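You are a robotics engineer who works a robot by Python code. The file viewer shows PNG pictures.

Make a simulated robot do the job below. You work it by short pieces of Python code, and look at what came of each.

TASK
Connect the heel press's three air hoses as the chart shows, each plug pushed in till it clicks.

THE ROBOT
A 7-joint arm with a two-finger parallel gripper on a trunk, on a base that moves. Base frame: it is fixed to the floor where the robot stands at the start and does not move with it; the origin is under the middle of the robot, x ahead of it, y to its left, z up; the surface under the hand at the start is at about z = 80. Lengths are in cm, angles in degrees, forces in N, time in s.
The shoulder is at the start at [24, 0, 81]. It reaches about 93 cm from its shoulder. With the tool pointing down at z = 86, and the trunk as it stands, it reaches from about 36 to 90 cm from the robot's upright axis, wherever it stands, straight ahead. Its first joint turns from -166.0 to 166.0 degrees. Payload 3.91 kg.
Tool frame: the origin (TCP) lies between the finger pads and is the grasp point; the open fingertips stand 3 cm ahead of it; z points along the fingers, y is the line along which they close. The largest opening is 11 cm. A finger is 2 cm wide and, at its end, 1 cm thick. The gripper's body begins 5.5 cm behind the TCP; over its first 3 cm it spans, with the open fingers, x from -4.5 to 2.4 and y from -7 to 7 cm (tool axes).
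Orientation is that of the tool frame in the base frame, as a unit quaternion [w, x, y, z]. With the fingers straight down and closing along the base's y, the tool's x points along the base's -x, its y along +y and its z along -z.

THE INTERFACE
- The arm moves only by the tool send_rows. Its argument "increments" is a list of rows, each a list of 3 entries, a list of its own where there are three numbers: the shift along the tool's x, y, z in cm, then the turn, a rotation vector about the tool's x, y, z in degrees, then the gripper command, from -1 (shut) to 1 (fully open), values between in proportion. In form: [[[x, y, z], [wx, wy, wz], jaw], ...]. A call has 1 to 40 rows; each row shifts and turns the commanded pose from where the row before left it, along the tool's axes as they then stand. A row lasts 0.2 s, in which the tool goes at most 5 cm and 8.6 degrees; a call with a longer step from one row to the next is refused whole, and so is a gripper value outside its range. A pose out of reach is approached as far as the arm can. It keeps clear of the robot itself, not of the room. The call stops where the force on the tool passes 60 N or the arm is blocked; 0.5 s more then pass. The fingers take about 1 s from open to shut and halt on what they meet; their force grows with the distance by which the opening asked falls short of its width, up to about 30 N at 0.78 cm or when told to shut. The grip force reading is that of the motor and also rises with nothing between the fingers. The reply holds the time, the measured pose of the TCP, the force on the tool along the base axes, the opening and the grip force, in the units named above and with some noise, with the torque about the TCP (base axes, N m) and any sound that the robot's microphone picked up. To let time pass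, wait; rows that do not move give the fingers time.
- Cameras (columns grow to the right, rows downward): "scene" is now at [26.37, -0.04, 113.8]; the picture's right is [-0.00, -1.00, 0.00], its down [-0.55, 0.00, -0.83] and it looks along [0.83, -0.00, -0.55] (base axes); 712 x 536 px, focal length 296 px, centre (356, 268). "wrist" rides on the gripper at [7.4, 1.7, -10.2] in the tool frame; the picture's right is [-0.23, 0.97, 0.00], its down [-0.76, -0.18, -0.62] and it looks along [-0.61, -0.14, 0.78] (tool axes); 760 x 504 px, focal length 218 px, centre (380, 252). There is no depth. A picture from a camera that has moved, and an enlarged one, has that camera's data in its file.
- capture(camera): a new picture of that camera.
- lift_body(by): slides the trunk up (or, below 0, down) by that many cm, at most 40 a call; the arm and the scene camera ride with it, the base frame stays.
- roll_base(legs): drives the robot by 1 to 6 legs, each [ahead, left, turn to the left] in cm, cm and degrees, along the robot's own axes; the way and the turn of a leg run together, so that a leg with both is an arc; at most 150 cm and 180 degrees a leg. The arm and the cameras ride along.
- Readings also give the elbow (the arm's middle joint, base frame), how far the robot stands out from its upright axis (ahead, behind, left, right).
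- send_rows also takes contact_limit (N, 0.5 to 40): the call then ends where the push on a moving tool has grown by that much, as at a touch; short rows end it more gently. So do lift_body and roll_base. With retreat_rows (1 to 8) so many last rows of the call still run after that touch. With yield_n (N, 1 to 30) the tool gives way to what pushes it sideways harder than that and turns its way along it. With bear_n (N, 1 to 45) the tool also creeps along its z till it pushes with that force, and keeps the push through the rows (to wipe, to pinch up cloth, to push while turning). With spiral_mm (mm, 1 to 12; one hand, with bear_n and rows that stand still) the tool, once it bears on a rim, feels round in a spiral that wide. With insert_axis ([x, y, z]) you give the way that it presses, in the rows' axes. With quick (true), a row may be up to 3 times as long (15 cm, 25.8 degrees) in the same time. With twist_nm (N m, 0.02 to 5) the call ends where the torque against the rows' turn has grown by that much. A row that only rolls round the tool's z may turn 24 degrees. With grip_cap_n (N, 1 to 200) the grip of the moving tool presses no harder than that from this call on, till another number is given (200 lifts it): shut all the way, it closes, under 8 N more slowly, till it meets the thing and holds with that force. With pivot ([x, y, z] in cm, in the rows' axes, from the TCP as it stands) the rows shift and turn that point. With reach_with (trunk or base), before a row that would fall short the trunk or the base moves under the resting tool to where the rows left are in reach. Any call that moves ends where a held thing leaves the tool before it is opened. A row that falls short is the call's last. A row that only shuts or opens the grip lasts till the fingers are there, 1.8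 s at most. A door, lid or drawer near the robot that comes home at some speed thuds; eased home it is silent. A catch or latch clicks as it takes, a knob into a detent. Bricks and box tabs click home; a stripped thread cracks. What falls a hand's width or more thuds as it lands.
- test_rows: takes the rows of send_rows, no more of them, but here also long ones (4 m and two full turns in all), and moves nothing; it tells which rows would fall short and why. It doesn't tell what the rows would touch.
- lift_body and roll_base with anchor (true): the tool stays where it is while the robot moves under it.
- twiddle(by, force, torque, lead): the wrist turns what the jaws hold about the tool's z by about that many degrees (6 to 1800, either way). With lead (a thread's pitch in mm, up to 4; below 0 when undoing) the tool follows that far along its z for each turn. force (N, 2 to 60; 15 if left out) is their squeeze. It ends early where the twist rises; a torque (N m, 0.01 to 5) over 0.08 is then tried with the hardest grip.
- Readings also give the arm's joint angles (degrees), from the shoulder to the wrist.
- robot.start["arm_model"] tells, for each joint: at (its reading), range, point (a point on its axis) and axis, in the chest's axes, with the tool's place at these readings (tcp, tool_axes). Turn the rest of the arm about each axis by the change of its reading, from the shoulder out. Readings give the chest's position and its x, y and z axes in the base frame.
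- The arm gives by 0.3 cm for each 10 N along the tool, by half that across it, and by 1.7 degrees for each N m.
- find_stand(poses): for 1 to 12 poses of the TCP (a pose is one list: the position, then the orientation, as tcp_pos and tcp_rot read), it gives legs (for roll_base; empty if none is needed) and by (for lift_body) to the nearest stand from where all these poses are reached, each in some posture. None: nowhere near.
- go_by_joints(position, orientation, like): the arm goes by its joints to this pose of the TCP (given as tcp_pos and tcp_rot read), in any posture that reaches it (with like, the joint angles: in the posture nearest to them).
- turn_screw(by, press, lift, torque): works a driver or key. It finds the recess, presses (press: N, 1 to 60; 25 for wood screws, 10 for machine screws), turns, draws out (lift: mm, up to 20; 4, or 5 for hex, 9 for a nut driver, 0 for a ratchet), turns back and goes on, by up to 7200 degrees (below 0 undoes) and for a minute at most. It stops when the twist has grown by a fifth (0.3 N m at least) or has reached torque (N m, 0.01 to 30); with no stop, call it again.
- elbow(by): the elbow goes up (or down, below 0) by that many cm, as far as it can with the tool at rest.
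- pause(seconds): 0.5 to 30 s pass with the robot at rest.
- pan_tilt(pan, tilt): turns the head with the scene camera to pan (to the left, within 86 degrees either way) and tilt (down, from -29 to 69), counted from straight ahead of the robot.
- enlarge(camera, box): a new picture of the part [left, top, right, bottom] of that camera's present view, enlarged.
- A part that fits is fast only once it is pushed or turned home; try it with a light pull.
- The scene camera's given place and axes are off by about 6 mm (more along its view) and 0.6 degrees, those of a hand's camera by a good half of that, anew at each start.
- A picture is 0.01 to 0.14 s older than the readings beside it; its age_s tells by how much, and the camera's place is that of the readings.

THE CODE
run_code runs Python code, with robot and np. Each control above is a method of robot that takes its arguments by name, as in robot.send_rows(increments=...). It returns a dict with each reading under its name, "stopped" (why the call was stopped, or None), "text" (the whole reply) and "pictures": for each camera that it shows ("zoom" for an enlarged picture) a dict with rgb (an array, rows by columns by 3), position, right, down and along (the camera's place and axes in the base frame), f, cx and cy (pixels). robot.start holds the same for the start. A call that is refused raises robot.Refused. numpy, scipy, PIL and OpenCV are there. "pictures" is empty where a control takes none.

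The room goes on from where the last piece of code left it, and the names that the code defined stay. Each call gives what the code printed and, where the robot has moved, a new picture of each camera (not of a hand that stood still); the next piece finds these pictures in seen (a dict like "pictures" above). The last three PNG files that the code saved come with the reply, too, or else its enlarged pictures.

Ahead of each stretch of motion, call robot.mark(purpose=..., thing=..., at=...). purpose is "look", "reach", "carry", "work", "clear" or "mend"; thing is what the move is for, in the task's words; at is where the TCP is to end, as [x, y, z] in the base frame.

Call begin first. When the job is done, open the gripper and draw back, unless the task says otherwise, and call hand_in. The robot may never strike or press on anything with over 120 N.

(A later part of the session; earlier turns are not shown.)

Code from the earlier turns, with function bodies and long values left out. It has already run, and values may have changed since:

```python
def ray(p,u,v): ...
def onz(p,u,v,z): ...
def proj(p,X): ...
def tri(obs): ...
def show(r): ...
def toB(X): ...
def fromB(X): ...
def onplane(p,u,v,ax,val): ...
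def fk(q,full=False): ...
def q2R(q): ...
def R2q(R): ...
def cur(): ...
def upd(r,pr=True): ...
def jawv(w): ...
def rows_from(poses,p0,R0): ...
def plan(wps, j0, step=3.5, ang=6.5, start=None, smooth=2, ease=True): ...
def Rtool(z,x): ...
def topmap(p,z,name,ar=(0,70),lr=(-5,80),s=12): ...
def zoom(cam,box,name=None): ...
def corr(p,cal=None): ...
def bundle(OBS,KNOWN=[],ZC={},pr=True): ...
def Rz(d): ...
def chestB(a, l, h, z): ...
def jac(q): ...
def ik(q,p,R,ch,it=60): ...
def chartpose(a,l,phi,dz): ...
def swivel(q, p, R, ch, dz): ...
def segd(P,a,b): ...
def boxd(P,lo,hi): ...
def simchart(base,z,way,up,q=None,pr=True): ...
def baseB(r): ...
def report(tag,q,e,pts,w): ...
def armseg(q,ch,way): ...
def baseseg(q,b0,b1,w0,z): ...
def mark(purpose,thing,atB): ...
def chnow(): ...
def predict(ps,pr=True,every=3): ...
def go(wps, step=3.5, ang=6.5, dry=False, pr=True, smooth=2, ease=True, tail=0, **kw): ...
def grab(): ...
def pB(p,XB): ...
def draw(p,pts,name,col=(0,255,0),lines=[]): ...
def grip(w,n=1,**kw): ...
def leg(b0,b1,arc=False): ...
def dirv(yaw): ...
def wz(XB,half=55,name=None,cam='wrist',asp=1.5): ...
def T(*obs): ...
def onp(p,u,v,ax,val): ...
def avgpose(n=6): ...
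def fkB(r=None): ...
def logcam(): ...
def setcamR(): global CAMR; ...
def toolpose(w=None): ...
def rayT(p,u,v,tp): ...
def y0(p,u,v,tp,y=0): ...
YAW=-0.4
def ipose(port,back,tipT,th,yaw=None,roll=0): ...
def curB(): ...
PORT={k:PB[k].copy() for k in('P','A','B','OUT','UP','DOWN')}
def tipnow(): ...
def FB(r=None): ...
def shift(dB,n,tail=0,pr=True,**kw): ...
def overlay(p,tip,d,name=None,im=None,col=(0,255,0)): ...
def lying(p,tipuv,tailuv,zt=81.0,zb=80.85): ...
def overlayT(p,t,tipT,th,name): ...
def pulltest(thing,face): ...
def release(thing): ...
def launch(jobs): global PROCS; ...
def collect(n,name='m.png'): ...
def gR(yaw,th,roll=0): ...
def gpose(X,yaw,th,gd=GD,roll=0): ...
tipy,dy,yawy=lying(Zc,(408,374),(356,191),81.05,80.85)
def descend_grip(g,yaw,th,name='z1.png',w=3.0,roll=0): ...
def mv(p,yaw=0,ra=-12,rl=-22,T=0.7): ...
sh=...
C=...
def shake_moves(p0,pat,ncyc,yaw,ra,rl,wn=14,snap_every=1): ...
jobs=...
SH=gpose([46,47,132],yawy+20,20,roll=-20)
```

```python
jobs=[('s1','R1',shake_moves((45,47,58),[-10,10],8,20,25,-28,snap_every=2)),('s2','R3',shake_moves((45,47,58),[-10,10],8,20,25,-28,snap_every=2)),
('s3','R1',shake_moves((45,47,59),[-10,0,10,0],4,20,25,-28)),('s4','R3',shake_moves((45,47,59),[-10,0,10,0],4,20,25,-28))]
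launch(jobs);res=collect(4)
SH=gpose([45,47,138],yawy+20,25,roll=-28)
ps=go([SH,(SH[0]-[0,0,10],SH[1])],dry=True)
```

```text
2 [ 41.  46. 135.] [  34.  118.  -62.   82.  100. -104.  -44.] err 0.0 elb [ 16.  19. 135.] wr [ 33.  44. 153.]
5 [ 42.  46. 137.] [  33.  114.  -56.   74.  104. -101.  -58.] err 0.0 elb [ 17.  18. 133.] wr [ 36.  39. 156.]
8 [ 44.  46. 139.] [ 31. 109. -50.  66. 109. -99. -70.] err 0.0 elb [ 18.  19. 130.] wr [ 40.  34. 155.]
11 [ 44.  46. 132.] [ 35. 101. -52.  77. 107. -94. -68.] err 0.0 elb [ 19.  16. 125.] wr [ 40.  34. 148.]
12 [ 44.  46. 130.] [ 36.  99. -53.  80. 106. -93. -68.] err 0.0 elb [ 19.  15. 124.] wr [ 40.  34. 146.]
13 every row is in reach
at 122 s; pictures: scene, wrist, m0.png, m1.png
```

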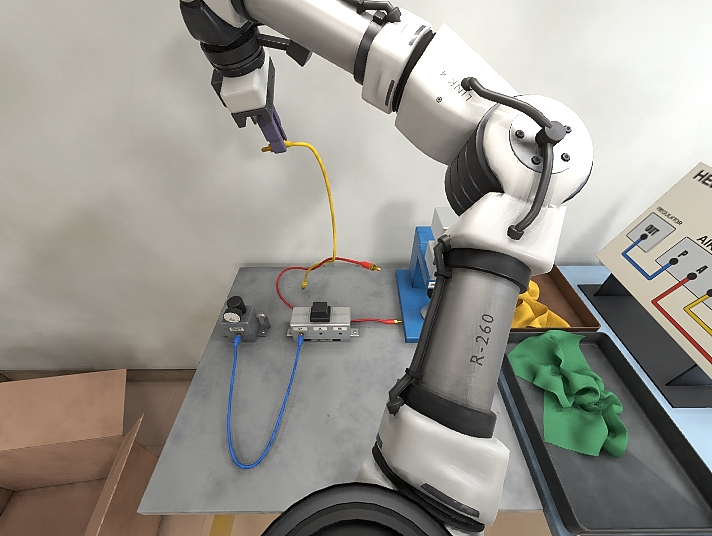

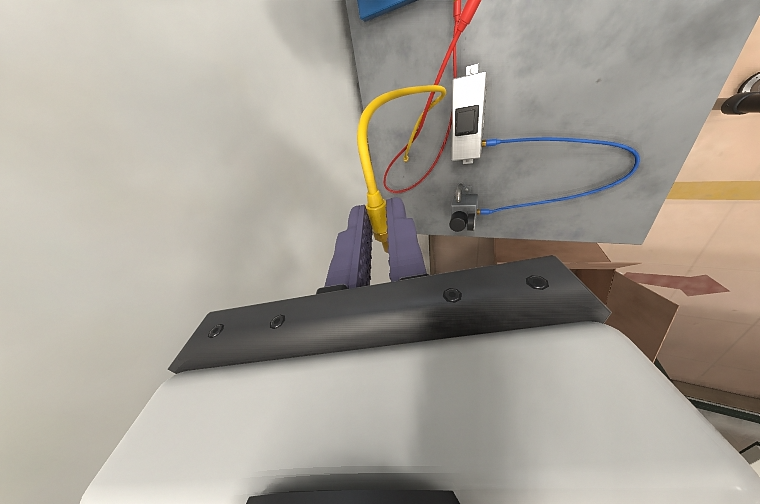

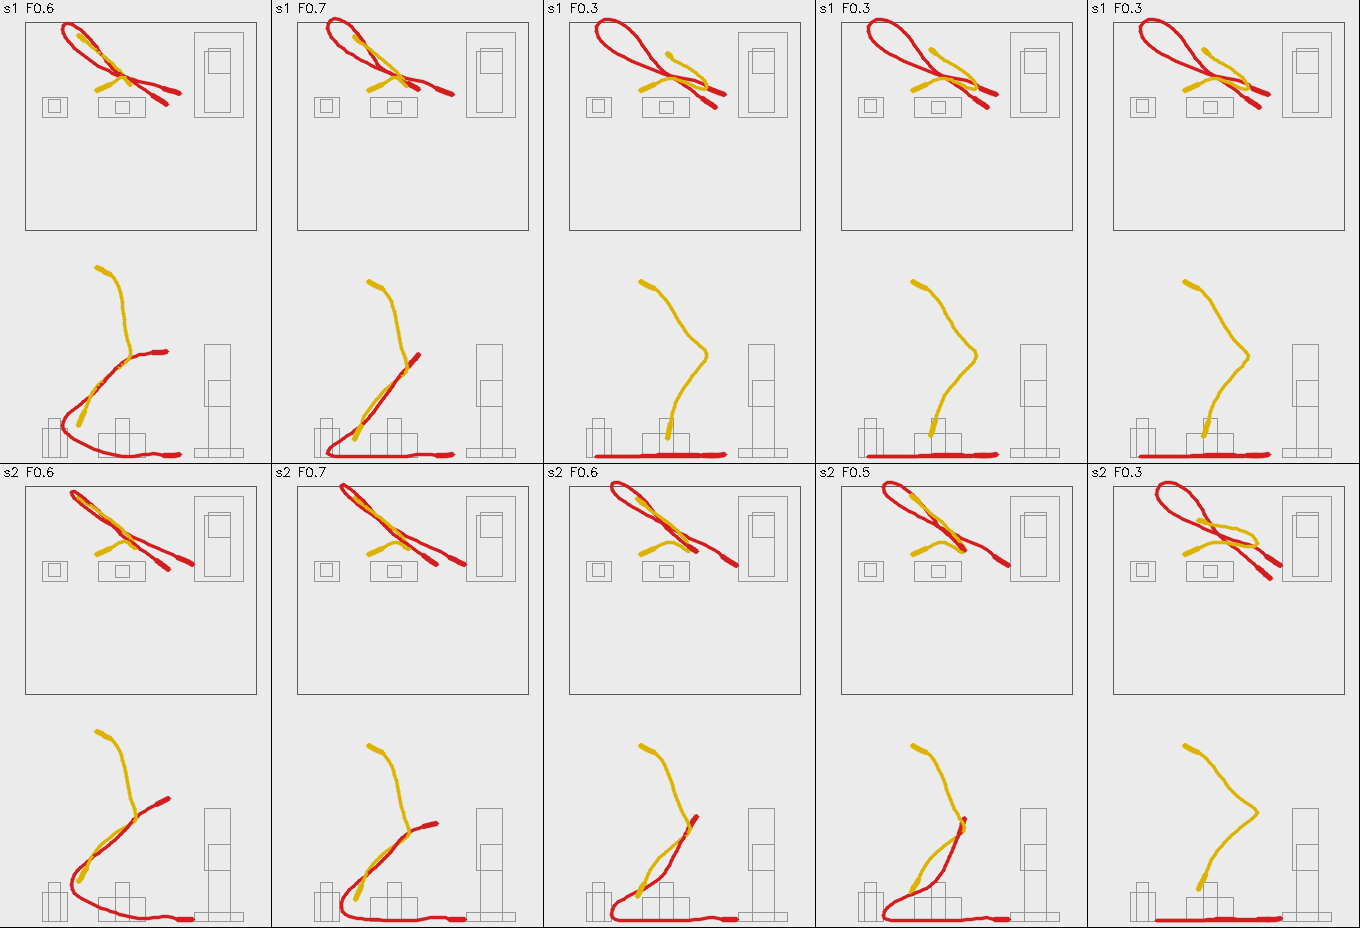

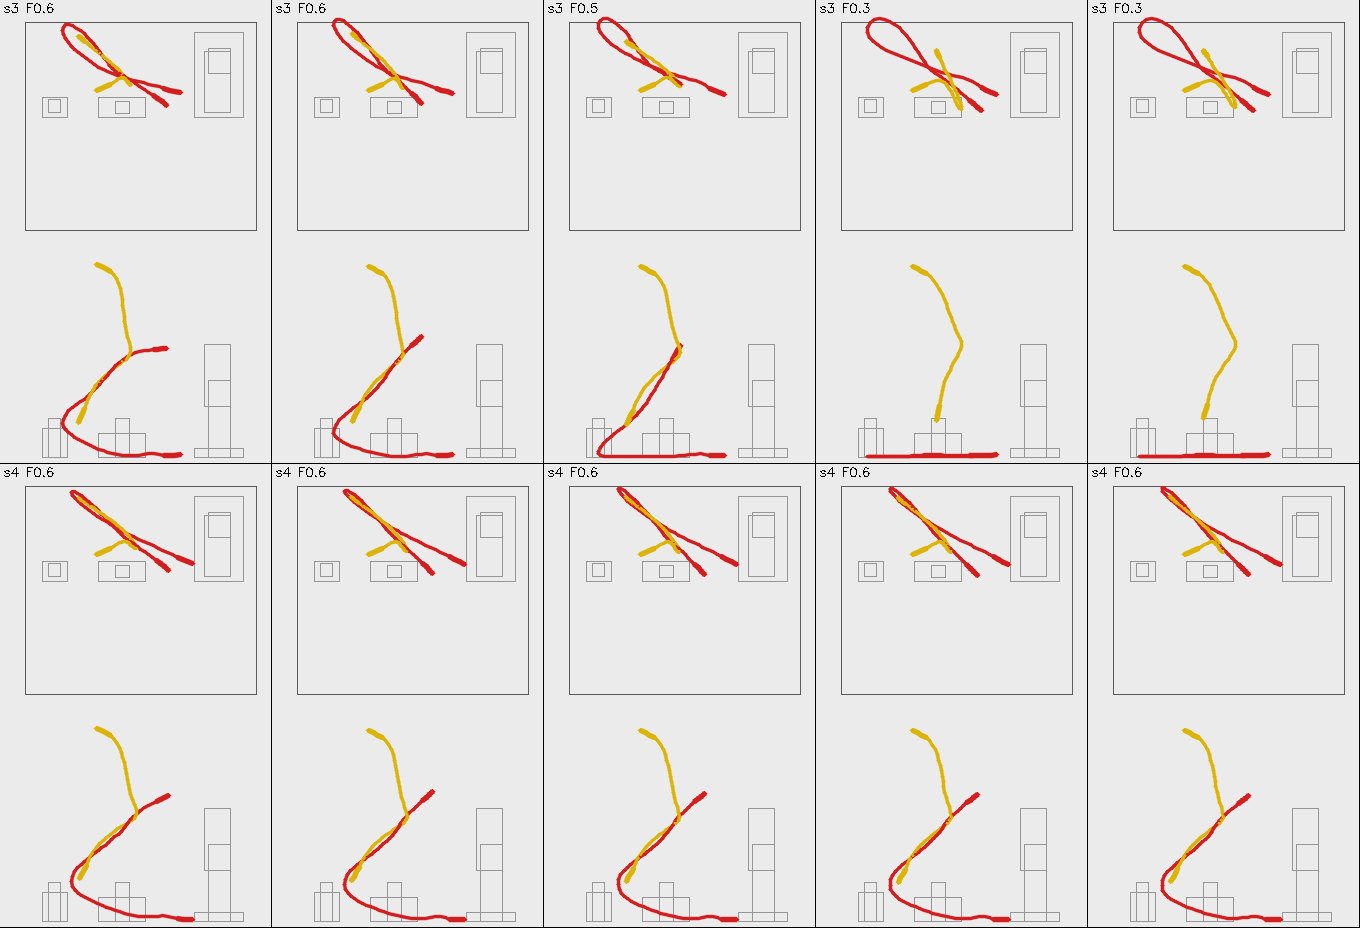

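```python
mark('mend','yellow air hose, shake the red one off',SH[0])
r=go([SH],step=2,ang=5,pr=False)
Za=zoom('scene',[215,60,515,335],'z1.png')
def shake(n,amp=10,zeros=False):
    R=toolpose()[1];d=[float(x) for x in R.T@np.array([0,0,amp])];z=[[0,0,0],[0,0,0],-1.0]
    dn=[[-x for x in d],[0,0,0],-1.0];up=[d,[0,0,0],-1.0]
    rows=([dn,z,up,z] if zeros else [dn,up])*n+[z]*2
    return upd(robot.send_rows(increments=rows,quick=True))
r=shake(4)
Zb=zoom('scene',[215,60,515,335],'z2.png');Zg4=zoom('wrist',[320,185,440,265],'z3.png')
```

```text
stopped None
clock: 128.7
tcp_pos: [114.7, 1.75, 139.88]
tcp_rot: [0.309, -0.603, 0.733, -0.069]
ft_force: [1.4, 0.0, -0.7]
mean force: [-0.12, -0.5, -0.48]
wrist_torque: [0.03, 0.04, -0.02]
grip_width: 1.27
grasp_force: 30.0
joint angles: [29.1, 110.3, -49.2, 62.4, 107.7, -100.4, -70.9]
elbow: [78.07, -0.38, 131.08]
joints allow a turn about the tool's z of: [250.0, -100.0]
trunk travel left (down, up): [-67.9, 0.3]
robot x, y, heading: [46.65, 45.83, -41.3]
stands out: [84.7, 34.0, 34.0, 34.0]
chest position: [57.26, 36.41, 116.32]
chest axes: [[0.7496, -0.6619, -0.0006], [0.6619, 0.7496, 0.0002], [0.0003, -0.0006, 1.0]]
head pan, tilt: [0.0, 41.9]
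tcpB [ 44.48  45.42 139.88] elbowB [ 18.41  19.59 131.08]
at 130 s; pictures: scene, wrist, z1.png, z2.png, z3.png
```

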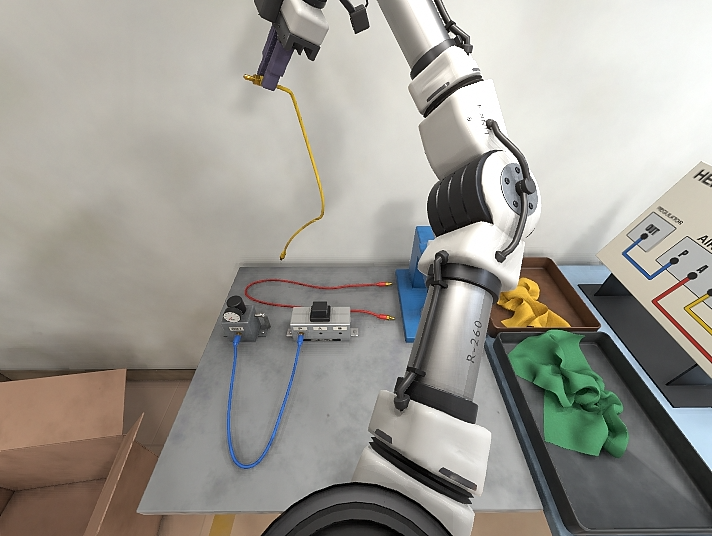

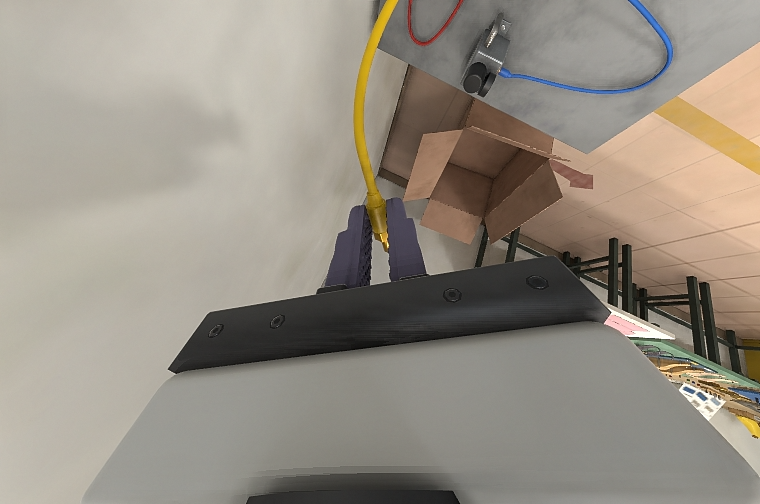

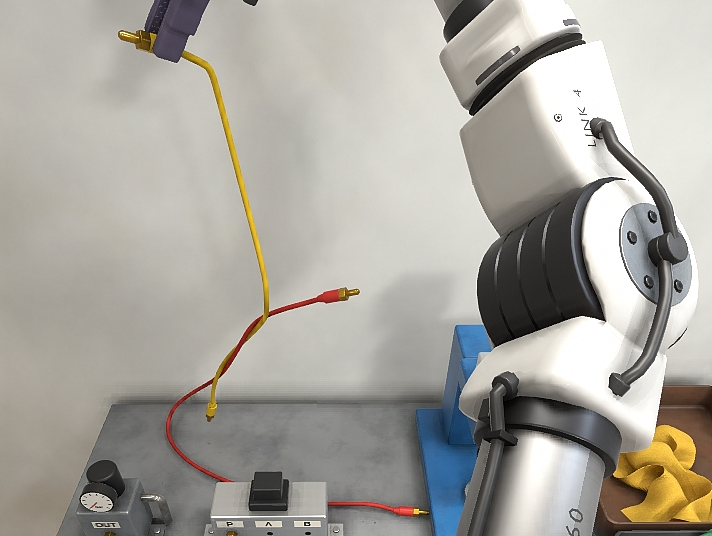

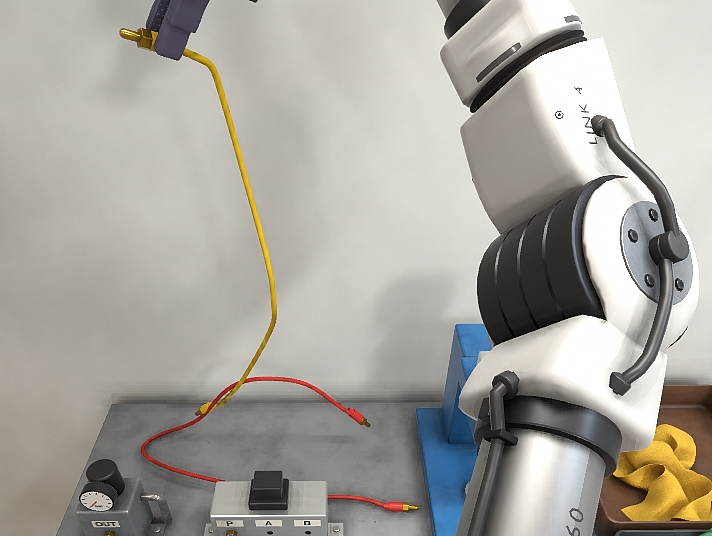

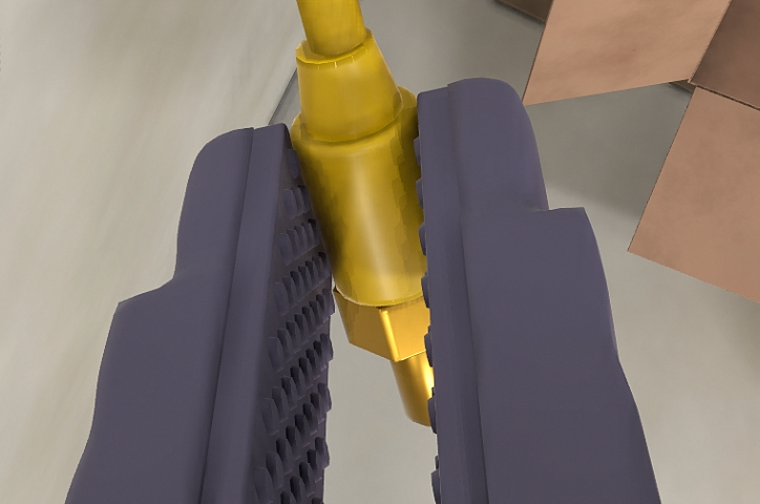

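```python
Zf5=zoom('scene',[230,50,310,110],'z1.png');tp5=toolpose()
Zr=zoom('scene',[230,245,420,345],'z2.png')
def mv(p,yaw=0,ra=0,rl=0,T=0.8): return (p,yaw,ra,rl,T)
base0=[((45,47,58),20,25,-28,0.5,0)]
C={'p1':base0+[mv((33,38,56),-20,20,-15,1.2),mv((22,27,44),-70,15,0,1.3),mv((22,29,24),-95,0,0,1.3),mv((27,36,7),-95,0,0,1.4),mv((33.4,37,4),-95,0,0,1.5)],
'p2':base0+[mv((33,38,56),-20,20,-15,1.2),mv((25,30,44),-70,15,0,1.3),mv((27,33,24),-95,0,0,1.3),mv((28,37,7),-95,0,0,1.4),mv((33.4,37,4),-95,0,0,1.5)]}
jobs=[(k,'s3',v) for k,v in C.items()]
launch(jobs);res=collect(2)
for r_ in res: print(r_[-1][1][0][[-1,-4]])
```

```text
[[20.9  18.23  0.84]
 [18.64 22.71  0.65]]
[[25.02 20.76  0.84]
 [21.88 24.67  0.65]]
at 135 s; pictures: z1.png, z2.png, m0.png
```

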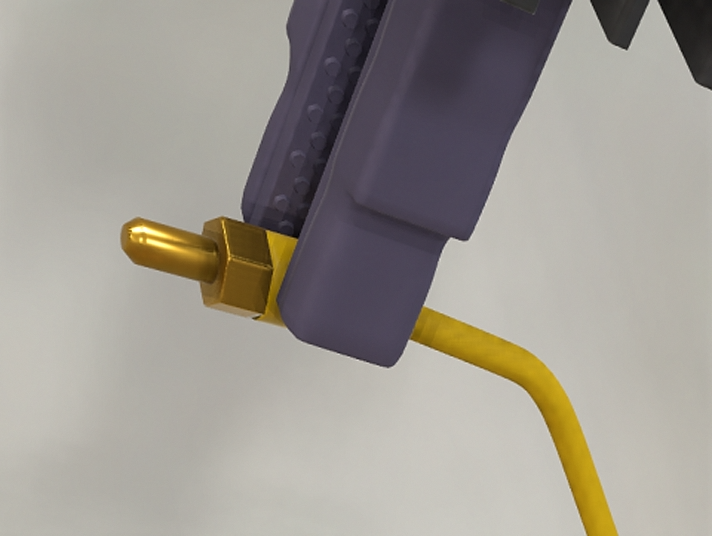

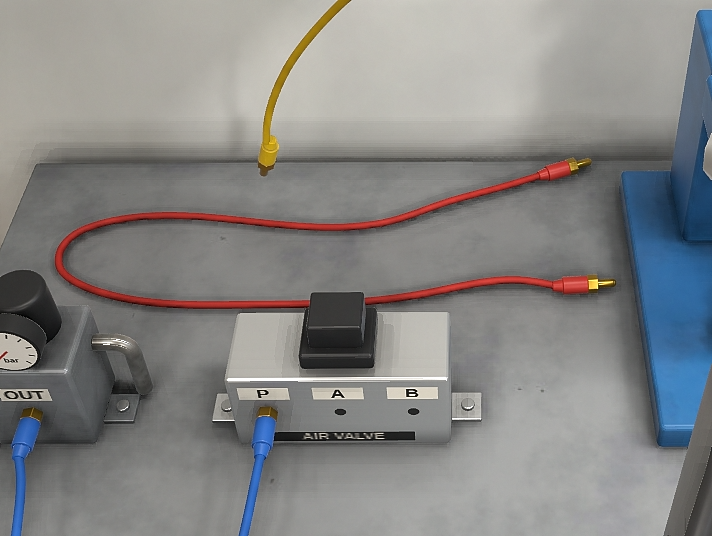

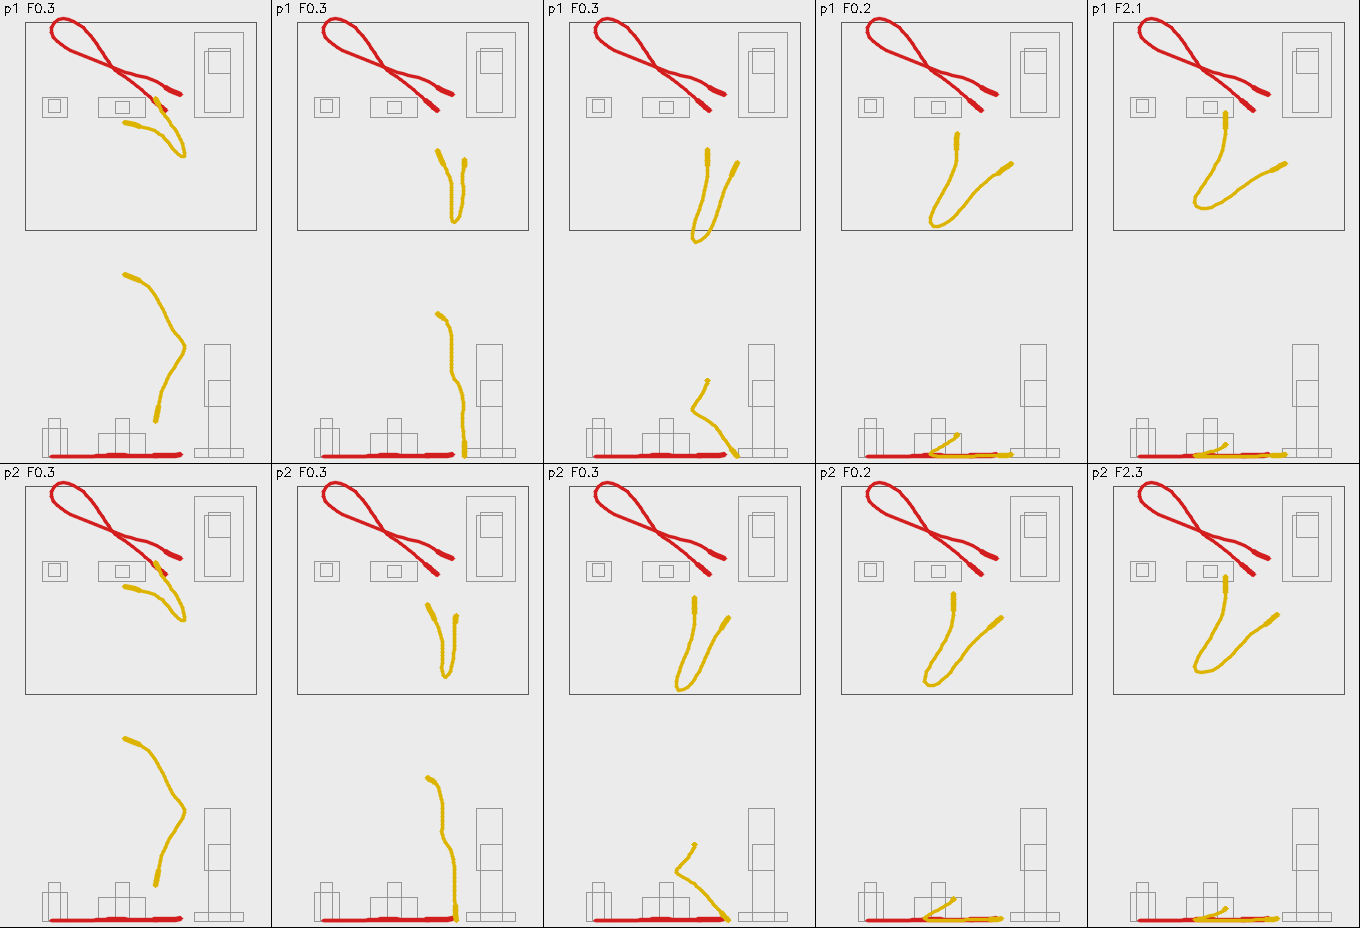

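```python
a=y0(Zf5,124,238,tp5);b=y0(Zf5,420,321,tp5);print('in hand',a,b,np.degrees(np.arctan2((a-b)[2],-(a-b)[0])))
tipT=np.array([-3.55,0,3.02]);th=1.0
wp=[gpose([35,38,136],75,22,roll=-18),gpose([26,29,124],25,16),gpose([25,31,104],0,3),ipose(PORT['B']+[0,-0.5,3],7,tipT,th),ipose(PORT['B'],3.5,tipT,th),ipose(PORT['B'],1.0,tipT,th)]
ps=go(wp,step=3,dry=True)
```

```text
in hand [-3.56  0.    3.27] [1.8  0.   3.01] 2.6907121108791068
2 [ 41.  43. 139.] [  38.  110.  -48.   76.  108. -100.  -53.] err 0.0 elb [ 16.  15. 131.] wr [ 35.  33. 156.]
5 [ 36.  39. 139.] [  48.  111.  -47.   88.  109. -101.  -32.] err 0.0 elb [ 12.  11. 132.] wr [ 29.  32. 156.]
8 [ 32.  36. 136.] [  56.  111.  -46.   98.  111. -102.  -12.] err 0.0 elb [  9.   8. 132.] wr [ 25.  31. 154.]
11 [ 29.  33. 132.] [  64.  109.  -47.  106.  114. -102.    7.] err 0.0 elb [  5.   5. 130.] wr [ 23.  29. 151.]
14 [ 26.  30. 128.] [  72.  108.  -49.  114.  117. -101.   24.] err 0.0 elb [  1.   2. 129.] wr [ 21.  27. 147.]
17 [ 25.  29. 120.] [ 75. 106. -57. 122. 115. -97.  38.] err 0.0 elb [  0.   1. 128.] wr [ 21.  28. 140.]
20 [ 25.  30. 112.] [ 73. 105. -69. 128. 110. -92.  52.] err 0.0 elb [  1.   1. 127.] wr [ 23.  30. 132.]
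23 [ 25.  32. 103.] [ 69. 102. -82. 131. 102. -86.  63.] err 0.0 elb [  4.   2. 124.] wr [ 24.  32. 124.]
26 [25. 35. 95.] [ 63.  97. -95. 132.  91. -81.  69.] err 0.0 elb [  8.   3. 121.] wr [ 24.  35. 115.]
29 [28. 37. 88.] [  56.   92. -104.  125.   83.  -77.   70.] err 0.0 elb [ 11.   5. 117.] wr [ 27.  37. 109.]
31 [31. 37. 87.] [  53.   91. -104.  118.   83.  -77.   66.] err 0.0 elb [ 13.   7. 116.] wr [ 30.  37. 107.]
32 every row is in reach
at 141 s; pictures: scene, wrist
```

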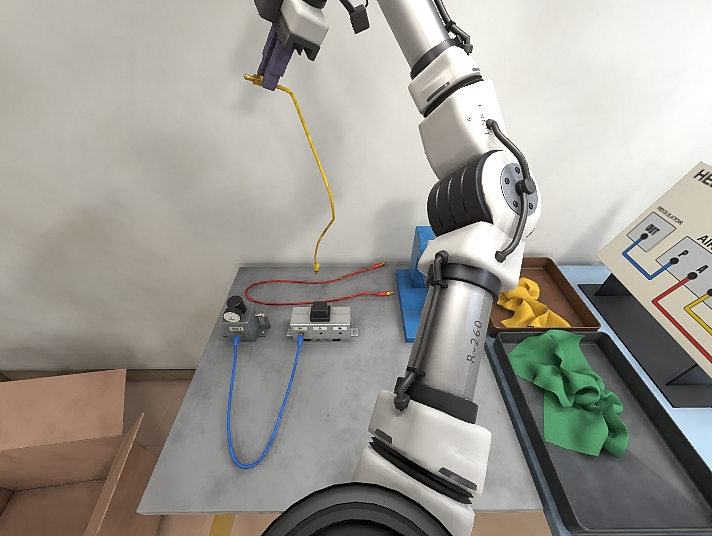

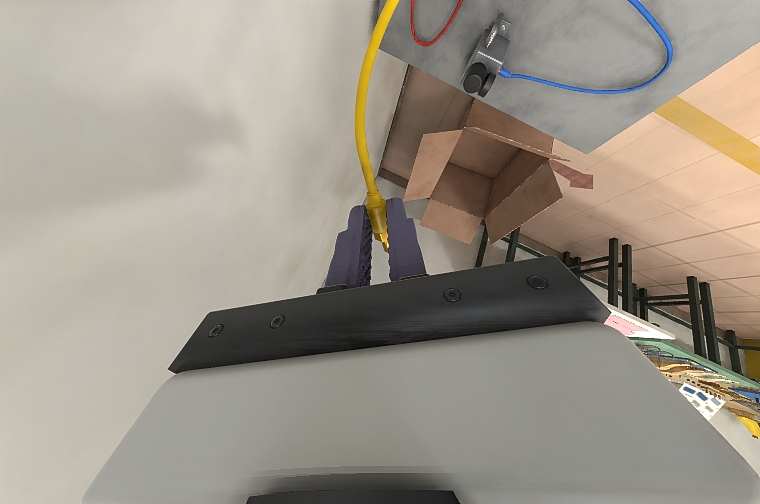

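```python
tipT=np.array([-3.52,0,3.12]);th=2.0
wp=[gpose([35,38,137],75,22,roll=-18),gpose([25,29,126],25,16),gpose([25,31,104],0,3),ipose(PORT['B']+[0,-0.5,3],7,tipT,th),ipose(PORT['B'],3.5,tipT,th),ipose(PORT['B'],1.0,tipT,th)]
mark('carry','yellow air hose, plug to valve B',wp[-1][0])
r=go(wp,step=3);print(tipnow())
Zh=zoom('wrist',[260,170,500,330]);draw(Zh,[PORT[k] for k in('P','A','B')],'z1.png',(255,0,0))
Zg=zoom('wrist',[320,185,440,265],'z2.png')
```

```text
stopped None
clock: 149.2
tcp_pos: [99.28, 4.8, 87.04]
tcp_rot: [0.015, 0.353, 0.935, -0.004]
ft_force: [0.4, -0.2, -0.5]
wrist_torque: [0.03, 0.02, -0.01]
grip_width: 1.27
grasp_force: 30.5
joint angles: [52.0, 93.0, -105.6, 118.3, 83.5, -74.1, 66.9]
elbow: [65.71, -6.31, 117.41]
joints allow a turn about the tool's z of: [120.0, -240.0]
trunk travel left (down, up): [-67.9, 0.3]
robot x, y, heading: [46.65, 45.83, -41.3]
stands out: [70.9, 34.0, 34.0, 34.0]
chest position: [57.23, 36.45, 116.27]
chest axes: [[0.7496, -0.6619, 0.0], [0.6619, 0.7496, 0.0], [0.0, 0.0, 1.0]]
head pan, tilt: [0.0, 41.9]
tcpB [30.9  37.51 87.04] elbowB [ 13.06   6.97 117.41]
[34.61 37.61 84.08]
at 151 s; pictures: scene, wrist, z1.png, z2.png
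```

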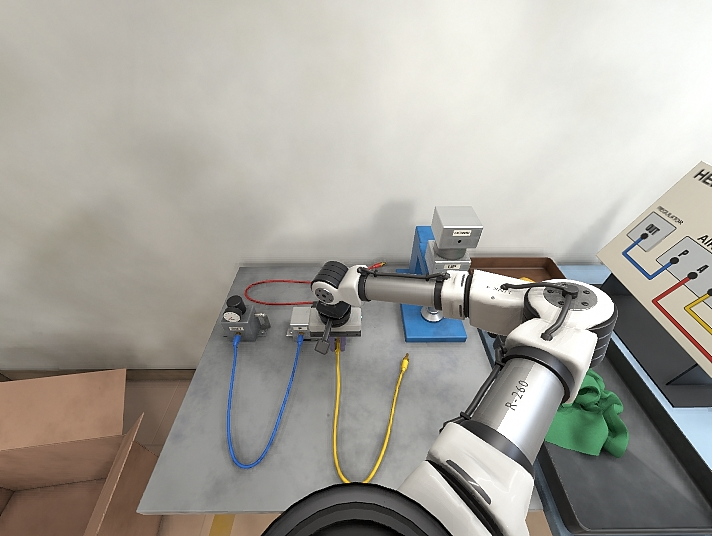

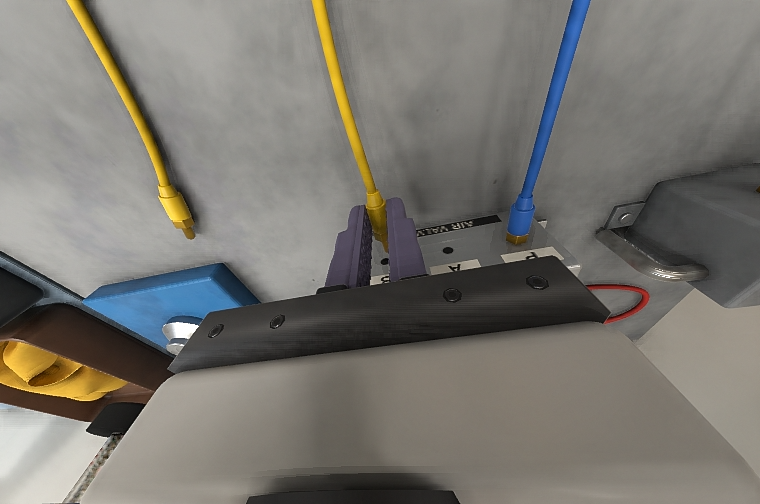

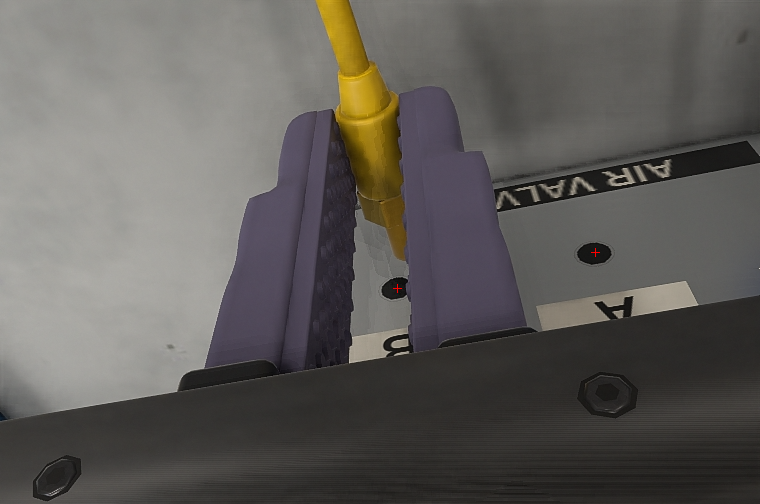

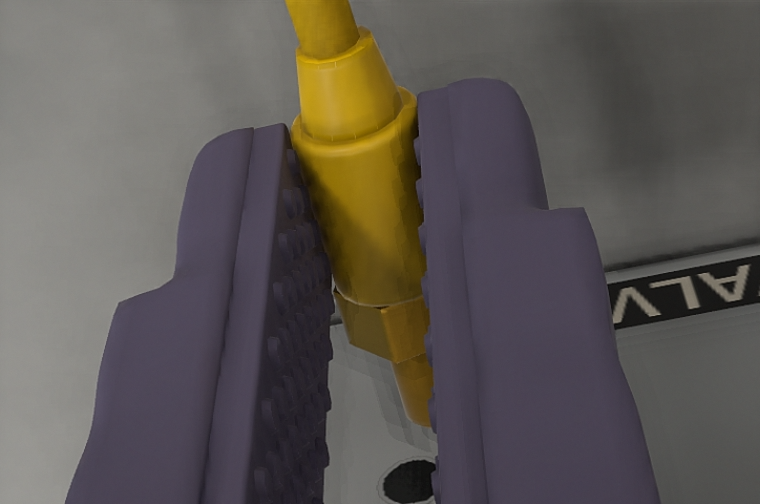

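```python
t=toolpose()
print('hole seen',onp(Zg,412,482,0,35.37),'A seen',onp(Zh,594,253,0,35.37))
overlayT(Zg,t,tipT+[0,-0.13,0],th,'z1.png')
print(tipnow(),t[1]@[-np.cos(np.radians(th)),0,np.sin(np.radians(th))])
```

```text
hole seen [35.37 36.97 84.05] A seen [35.37 41.96 84.06]
[34.6  37.61 84.08] [ 1.  0. -0.]
at 156 s; pictures: z1.png
```

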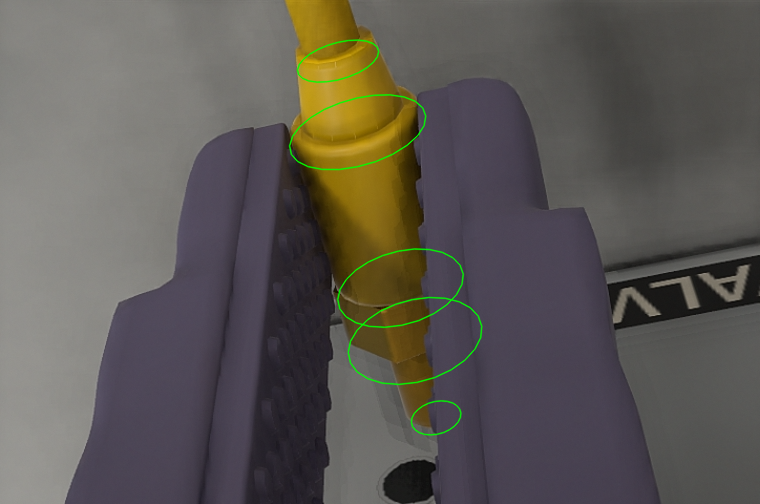

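```python
def lineup(port,back=0.55):
    d=np.array(port)-dirv(YAW)*back-tipnow();return shift(d,max(1,int(np.ceil(np.linalg.norm(d)/0.6))),pr=False)
mark('work','yellow air hose, plug into valve B',ipose(PORT['B'],-1.45,tipT,th)[0])
lineup(PORT['B']+[0,0.03,0.03]);print(tipnow())
r=shift(dirv(YAW)*1.6,7,contact_limit=7);print(r['stopped'])
Zg=zoom('wrist',[320,185,440,265],'z2.png')
```

```text
[34.67 37.09 84.09]
clock: 159.0
ft_force: [-2.9, 5.2, 0.5]
wrist_torque: [0.19, 0.16, 0.05]
grip_width: 1.27
grasp_force: 29.8
F [-5.61  1.98  0.5 ] tip [36.06 37.05 84.13]
None
at 159 s; pictures: scene, wrist, z2.png
```

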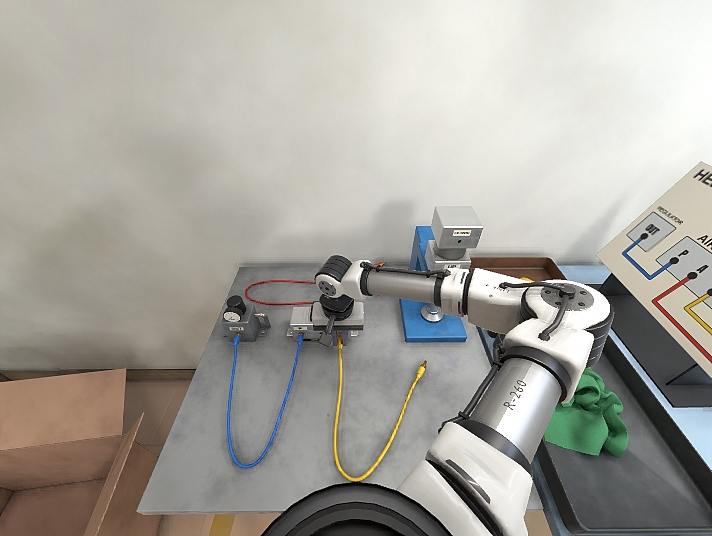

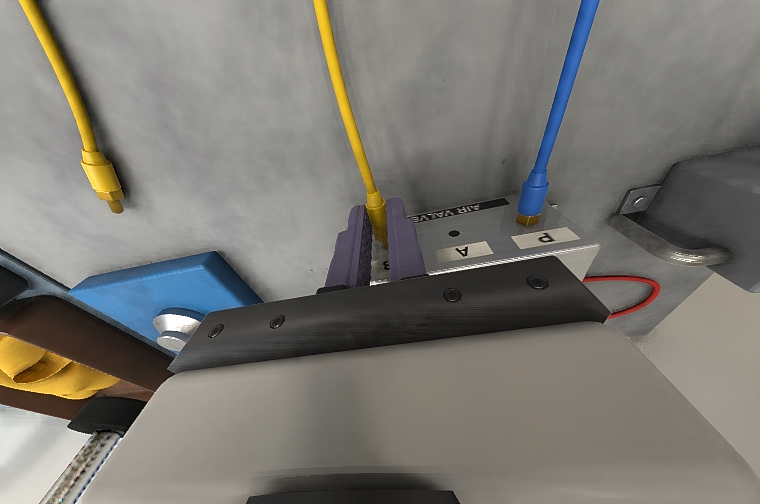

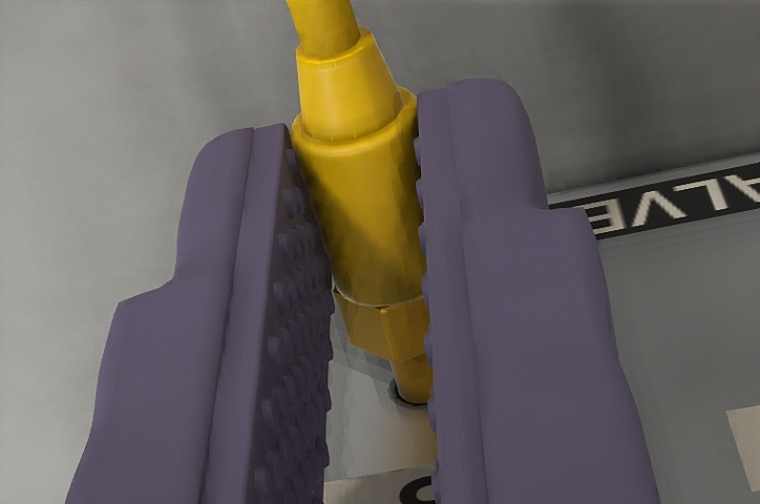

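```python
r=shift(dirv(YAW)*1.65,8,tail=1,contact_limit=26);print(r['stopped'],r.get('heard'))
Zg=zoom('wrist',[320,185,440,265],'z1.png')
if r.get('heard'):
    ok=pulltest('yellow air hose, plug in B',35.37)
    if ok: release('yellow air hose, plug in B')
Zg=zoom('wrist',[320,185,440,265],'z2.png')
```

```text
clock: 161.1
ft_force: [-17.1, 15.4, 2.6]
wrist_torque: [0.33, 0.41, -0.03]
grip_width: 1.27
grasp_force: 30.1
heard: snap
F [-23.01   0.24   2.6 ] tip [36.96 37.02 84.1 ]
None snap
clock: 162.9
ft_force: [11.7, -4.3, -2.7]
mean force: [10.82, -5.13, -4.62]
wrist_torque: [-0.09, -0.27, 0.11]
grip_width: 1.26
grasp_force: 29.9
F [11.51  3.31 -4.62] tip [36.93 37.07 84.12]
None
holds True
3.02 [-0.83  0.34  0.1 ] None
at 164 s; pictures: scene, wrist, z1.png, z2.png
```

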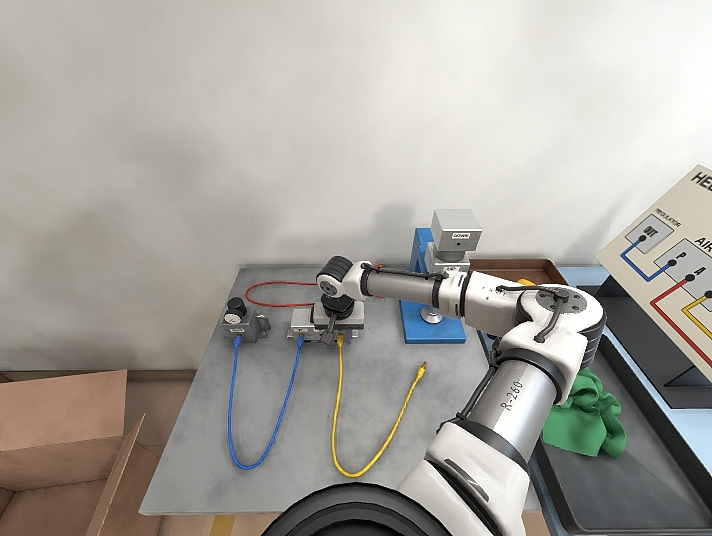

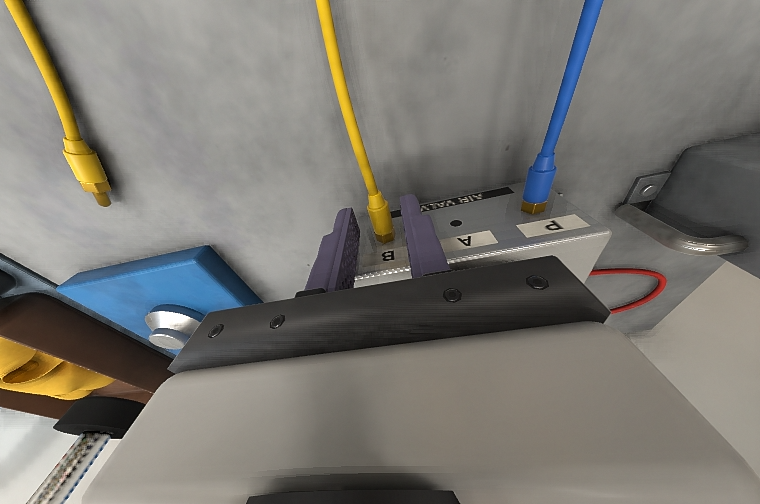

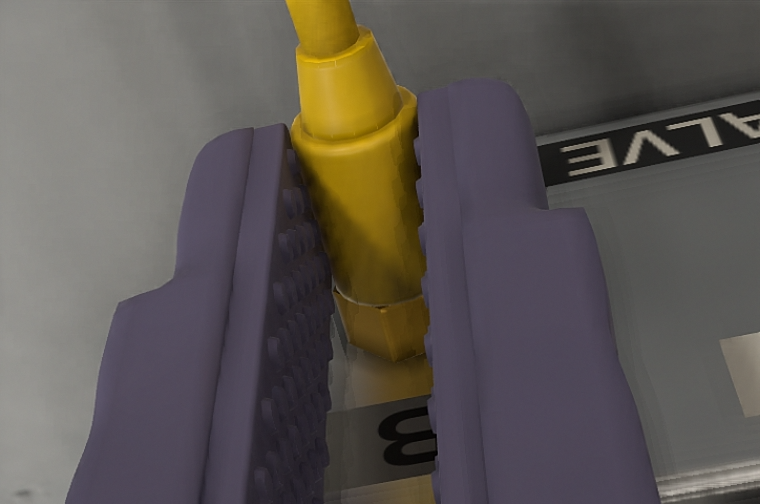

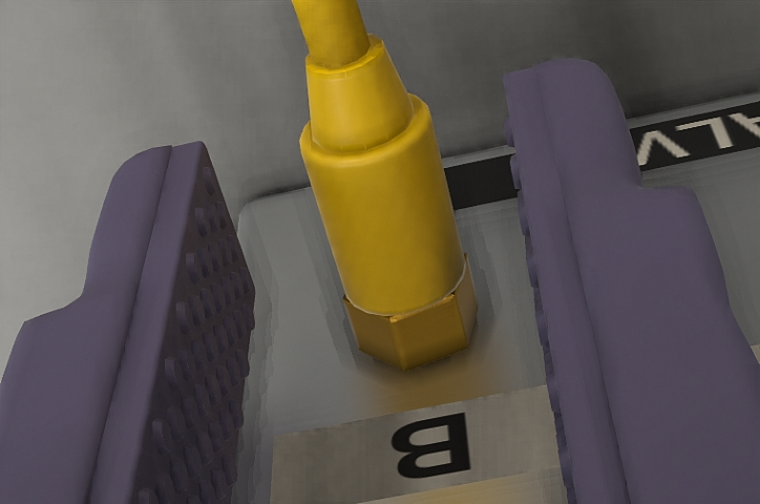

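```python
Za=zoom('scene',[375,340,465,408],'z1.png');Zb=zoom('wrist',[10,115,175,225],'z2.png')
Zr=zoom('scene',[330,240,430,315],'z3.png')
```

```text
at 164 s; pictures: z1.png, z2.png, z3.png
```

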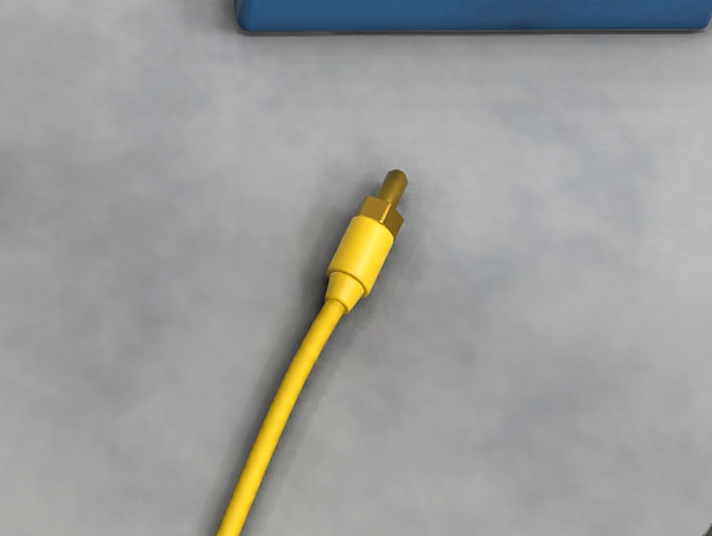

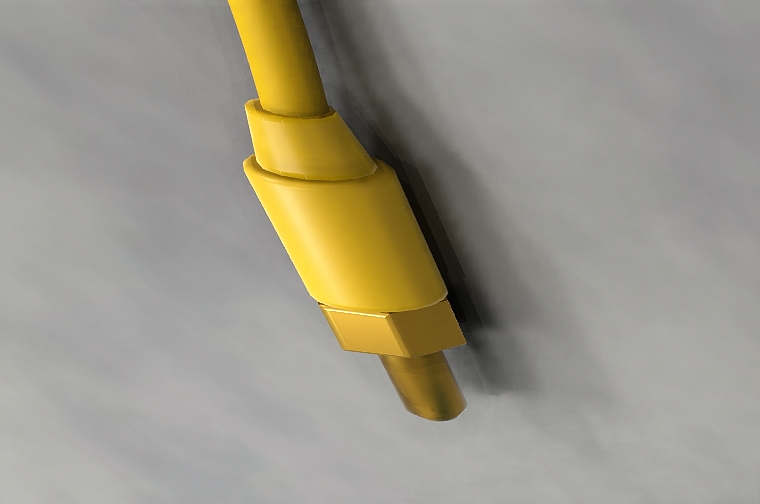

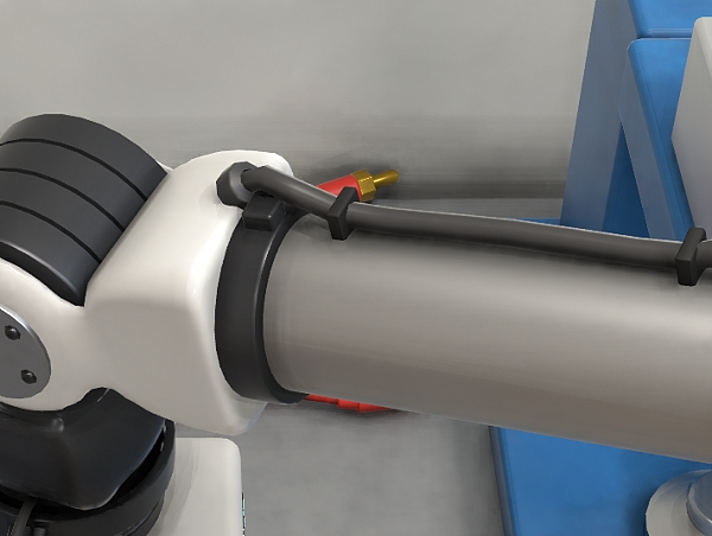

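```python
print(T((Za,398,174),(Zb,440,412)),T((Za,337,305),(Zb,290,108)))
tip,d,yaw=lying(Za,(398,173),(337,305),81.05,80.85)
g=tip-d*3.5;g[2]=80.85;THG=25
p,R=toolpose()
wp=[(p+[-2.5,0,5],R,3.0),gpose(g+[0,4,9],yaw,THG)+(3.0,),gpose(g+[0,0,4.5],yaw,THG)+(3.0,)]
mark('reach','yellow air hose, second plug',gpose(g,yaw,THG)[0])
r=go(wp,step=3)
Zc=wz(g,60);overlay(Zc,tip,d,'z1.png')
Zr=zoom('scene',[230,245,420,345],'z2.png')
```

```text
(array([29.14, 15.72, 80.92]), [0.03, 0.03]) (array([24.89, 18.34, 80.78]), [0.02, 0.02])
tip [29.18 15.71 81.05] yaw -31.4 len 5.01
stopped None
clock: 166.7
tcp_pos: [82.14, -6.13, 87.83]
tcp_rot: [0.174, 0.579, 0.786, -0.13]
ft_force: [-0.1, 0.7, -0.7]
wrist_torque: [0.03, -0.02, -0.02]
grip_width: 3.02
grasp_force: 0.1
joint angles: [85.1, 96.5, -111.9, 137.2, 51.4, -70.0, 93.4]
elbow: [45.94, -1.0, 118.87]
joints allow a turn about the tool's z of: [140.0, -290.0]
trunk travel left (down, up): [-67.8, 0.4]
robot x, y, heading: [46.65, 45.83, -41.3]
stands out: [63.9, 34.0, 34.0, 42.7]
chest position: [57.12, 36.5, 116.41]
chest axes: [[0.7496, -0.6619, 0.0001], [0.6619, 0.7496, 0.0001], [-0.0001, 0.0, 1.0]]
head pan, tilt: [0.0, 41.9]
tcpB [25.27 17.97 87.83] elbowB [ -5.28  -2.12 118.87]
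at 167 s; pictures: scene, wrist, z1.png, z2.png
```

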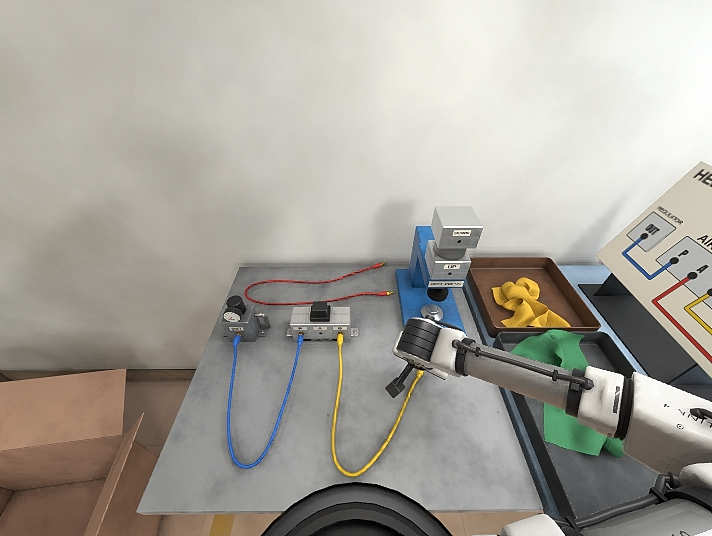

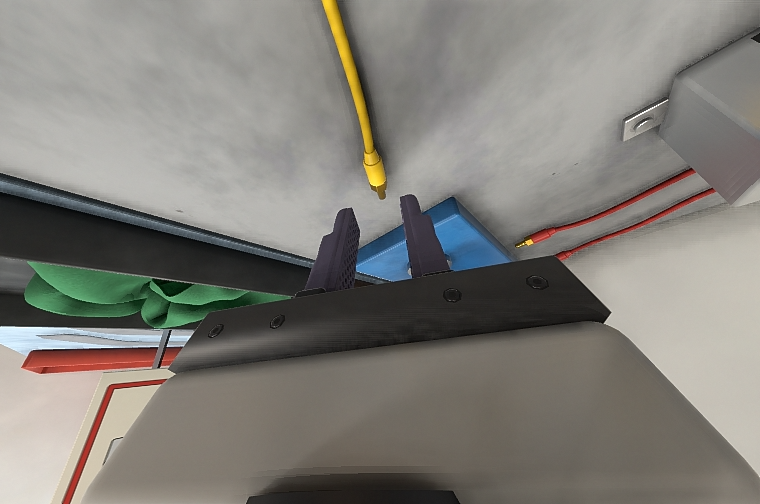

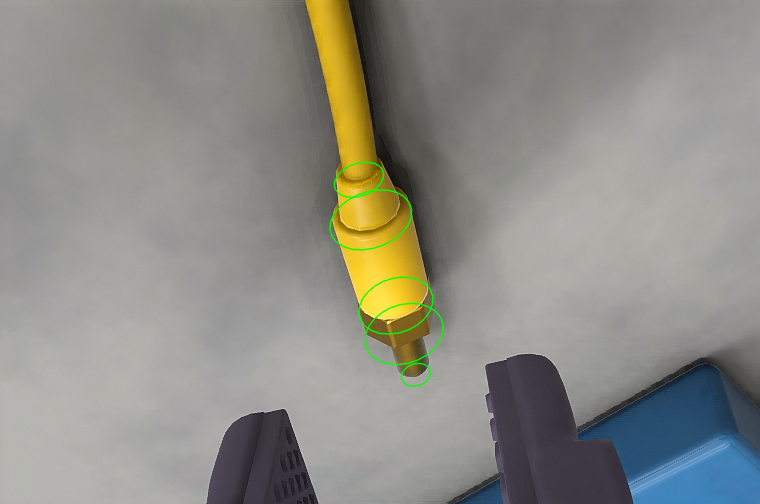

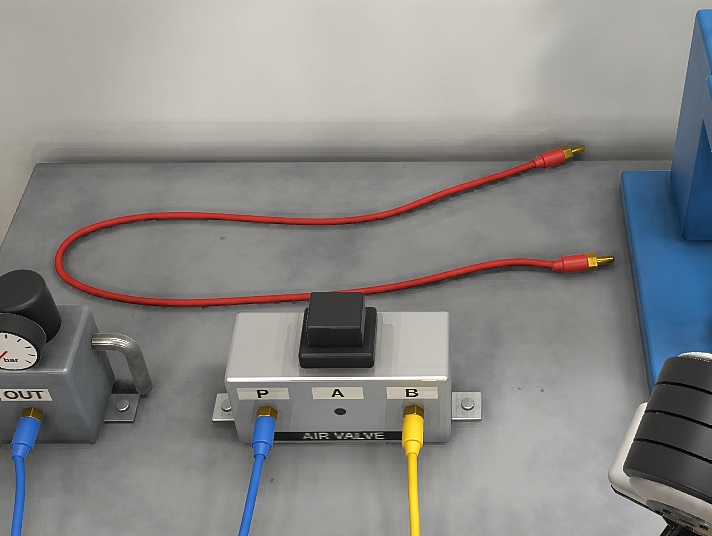

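```python
tip=tip-d*0.1;tip[2]=80.95
g=tip-d*3.45;g[2]=80.62
Zg5=descend_grip(g,yaw,THG,'z1.png',3.0)
t=toolpose();print('tipT',t[1].T@(tip-t[0]),'pitch',np.degrees(np.arcsin((t[1].T@d)[2])))
```

```text
stopped in row 4: the force on the tool changed by as much as was asked; the commanded pose now lies on the row's line, as far along as the tool got [25.1  18.16 83.2 ] [0.73 0.38 0.8 ]
width 1.23 F [ 0.09 -0.42  0.13] [83.4, 91.7, -118.0, 134.1, 44.0, -69.4, 95.5]
tipT [-3.24 -0.04  3.91] pitch 22.757126623418756
at 171 s; pictures: scene, wrist, z1.png
```

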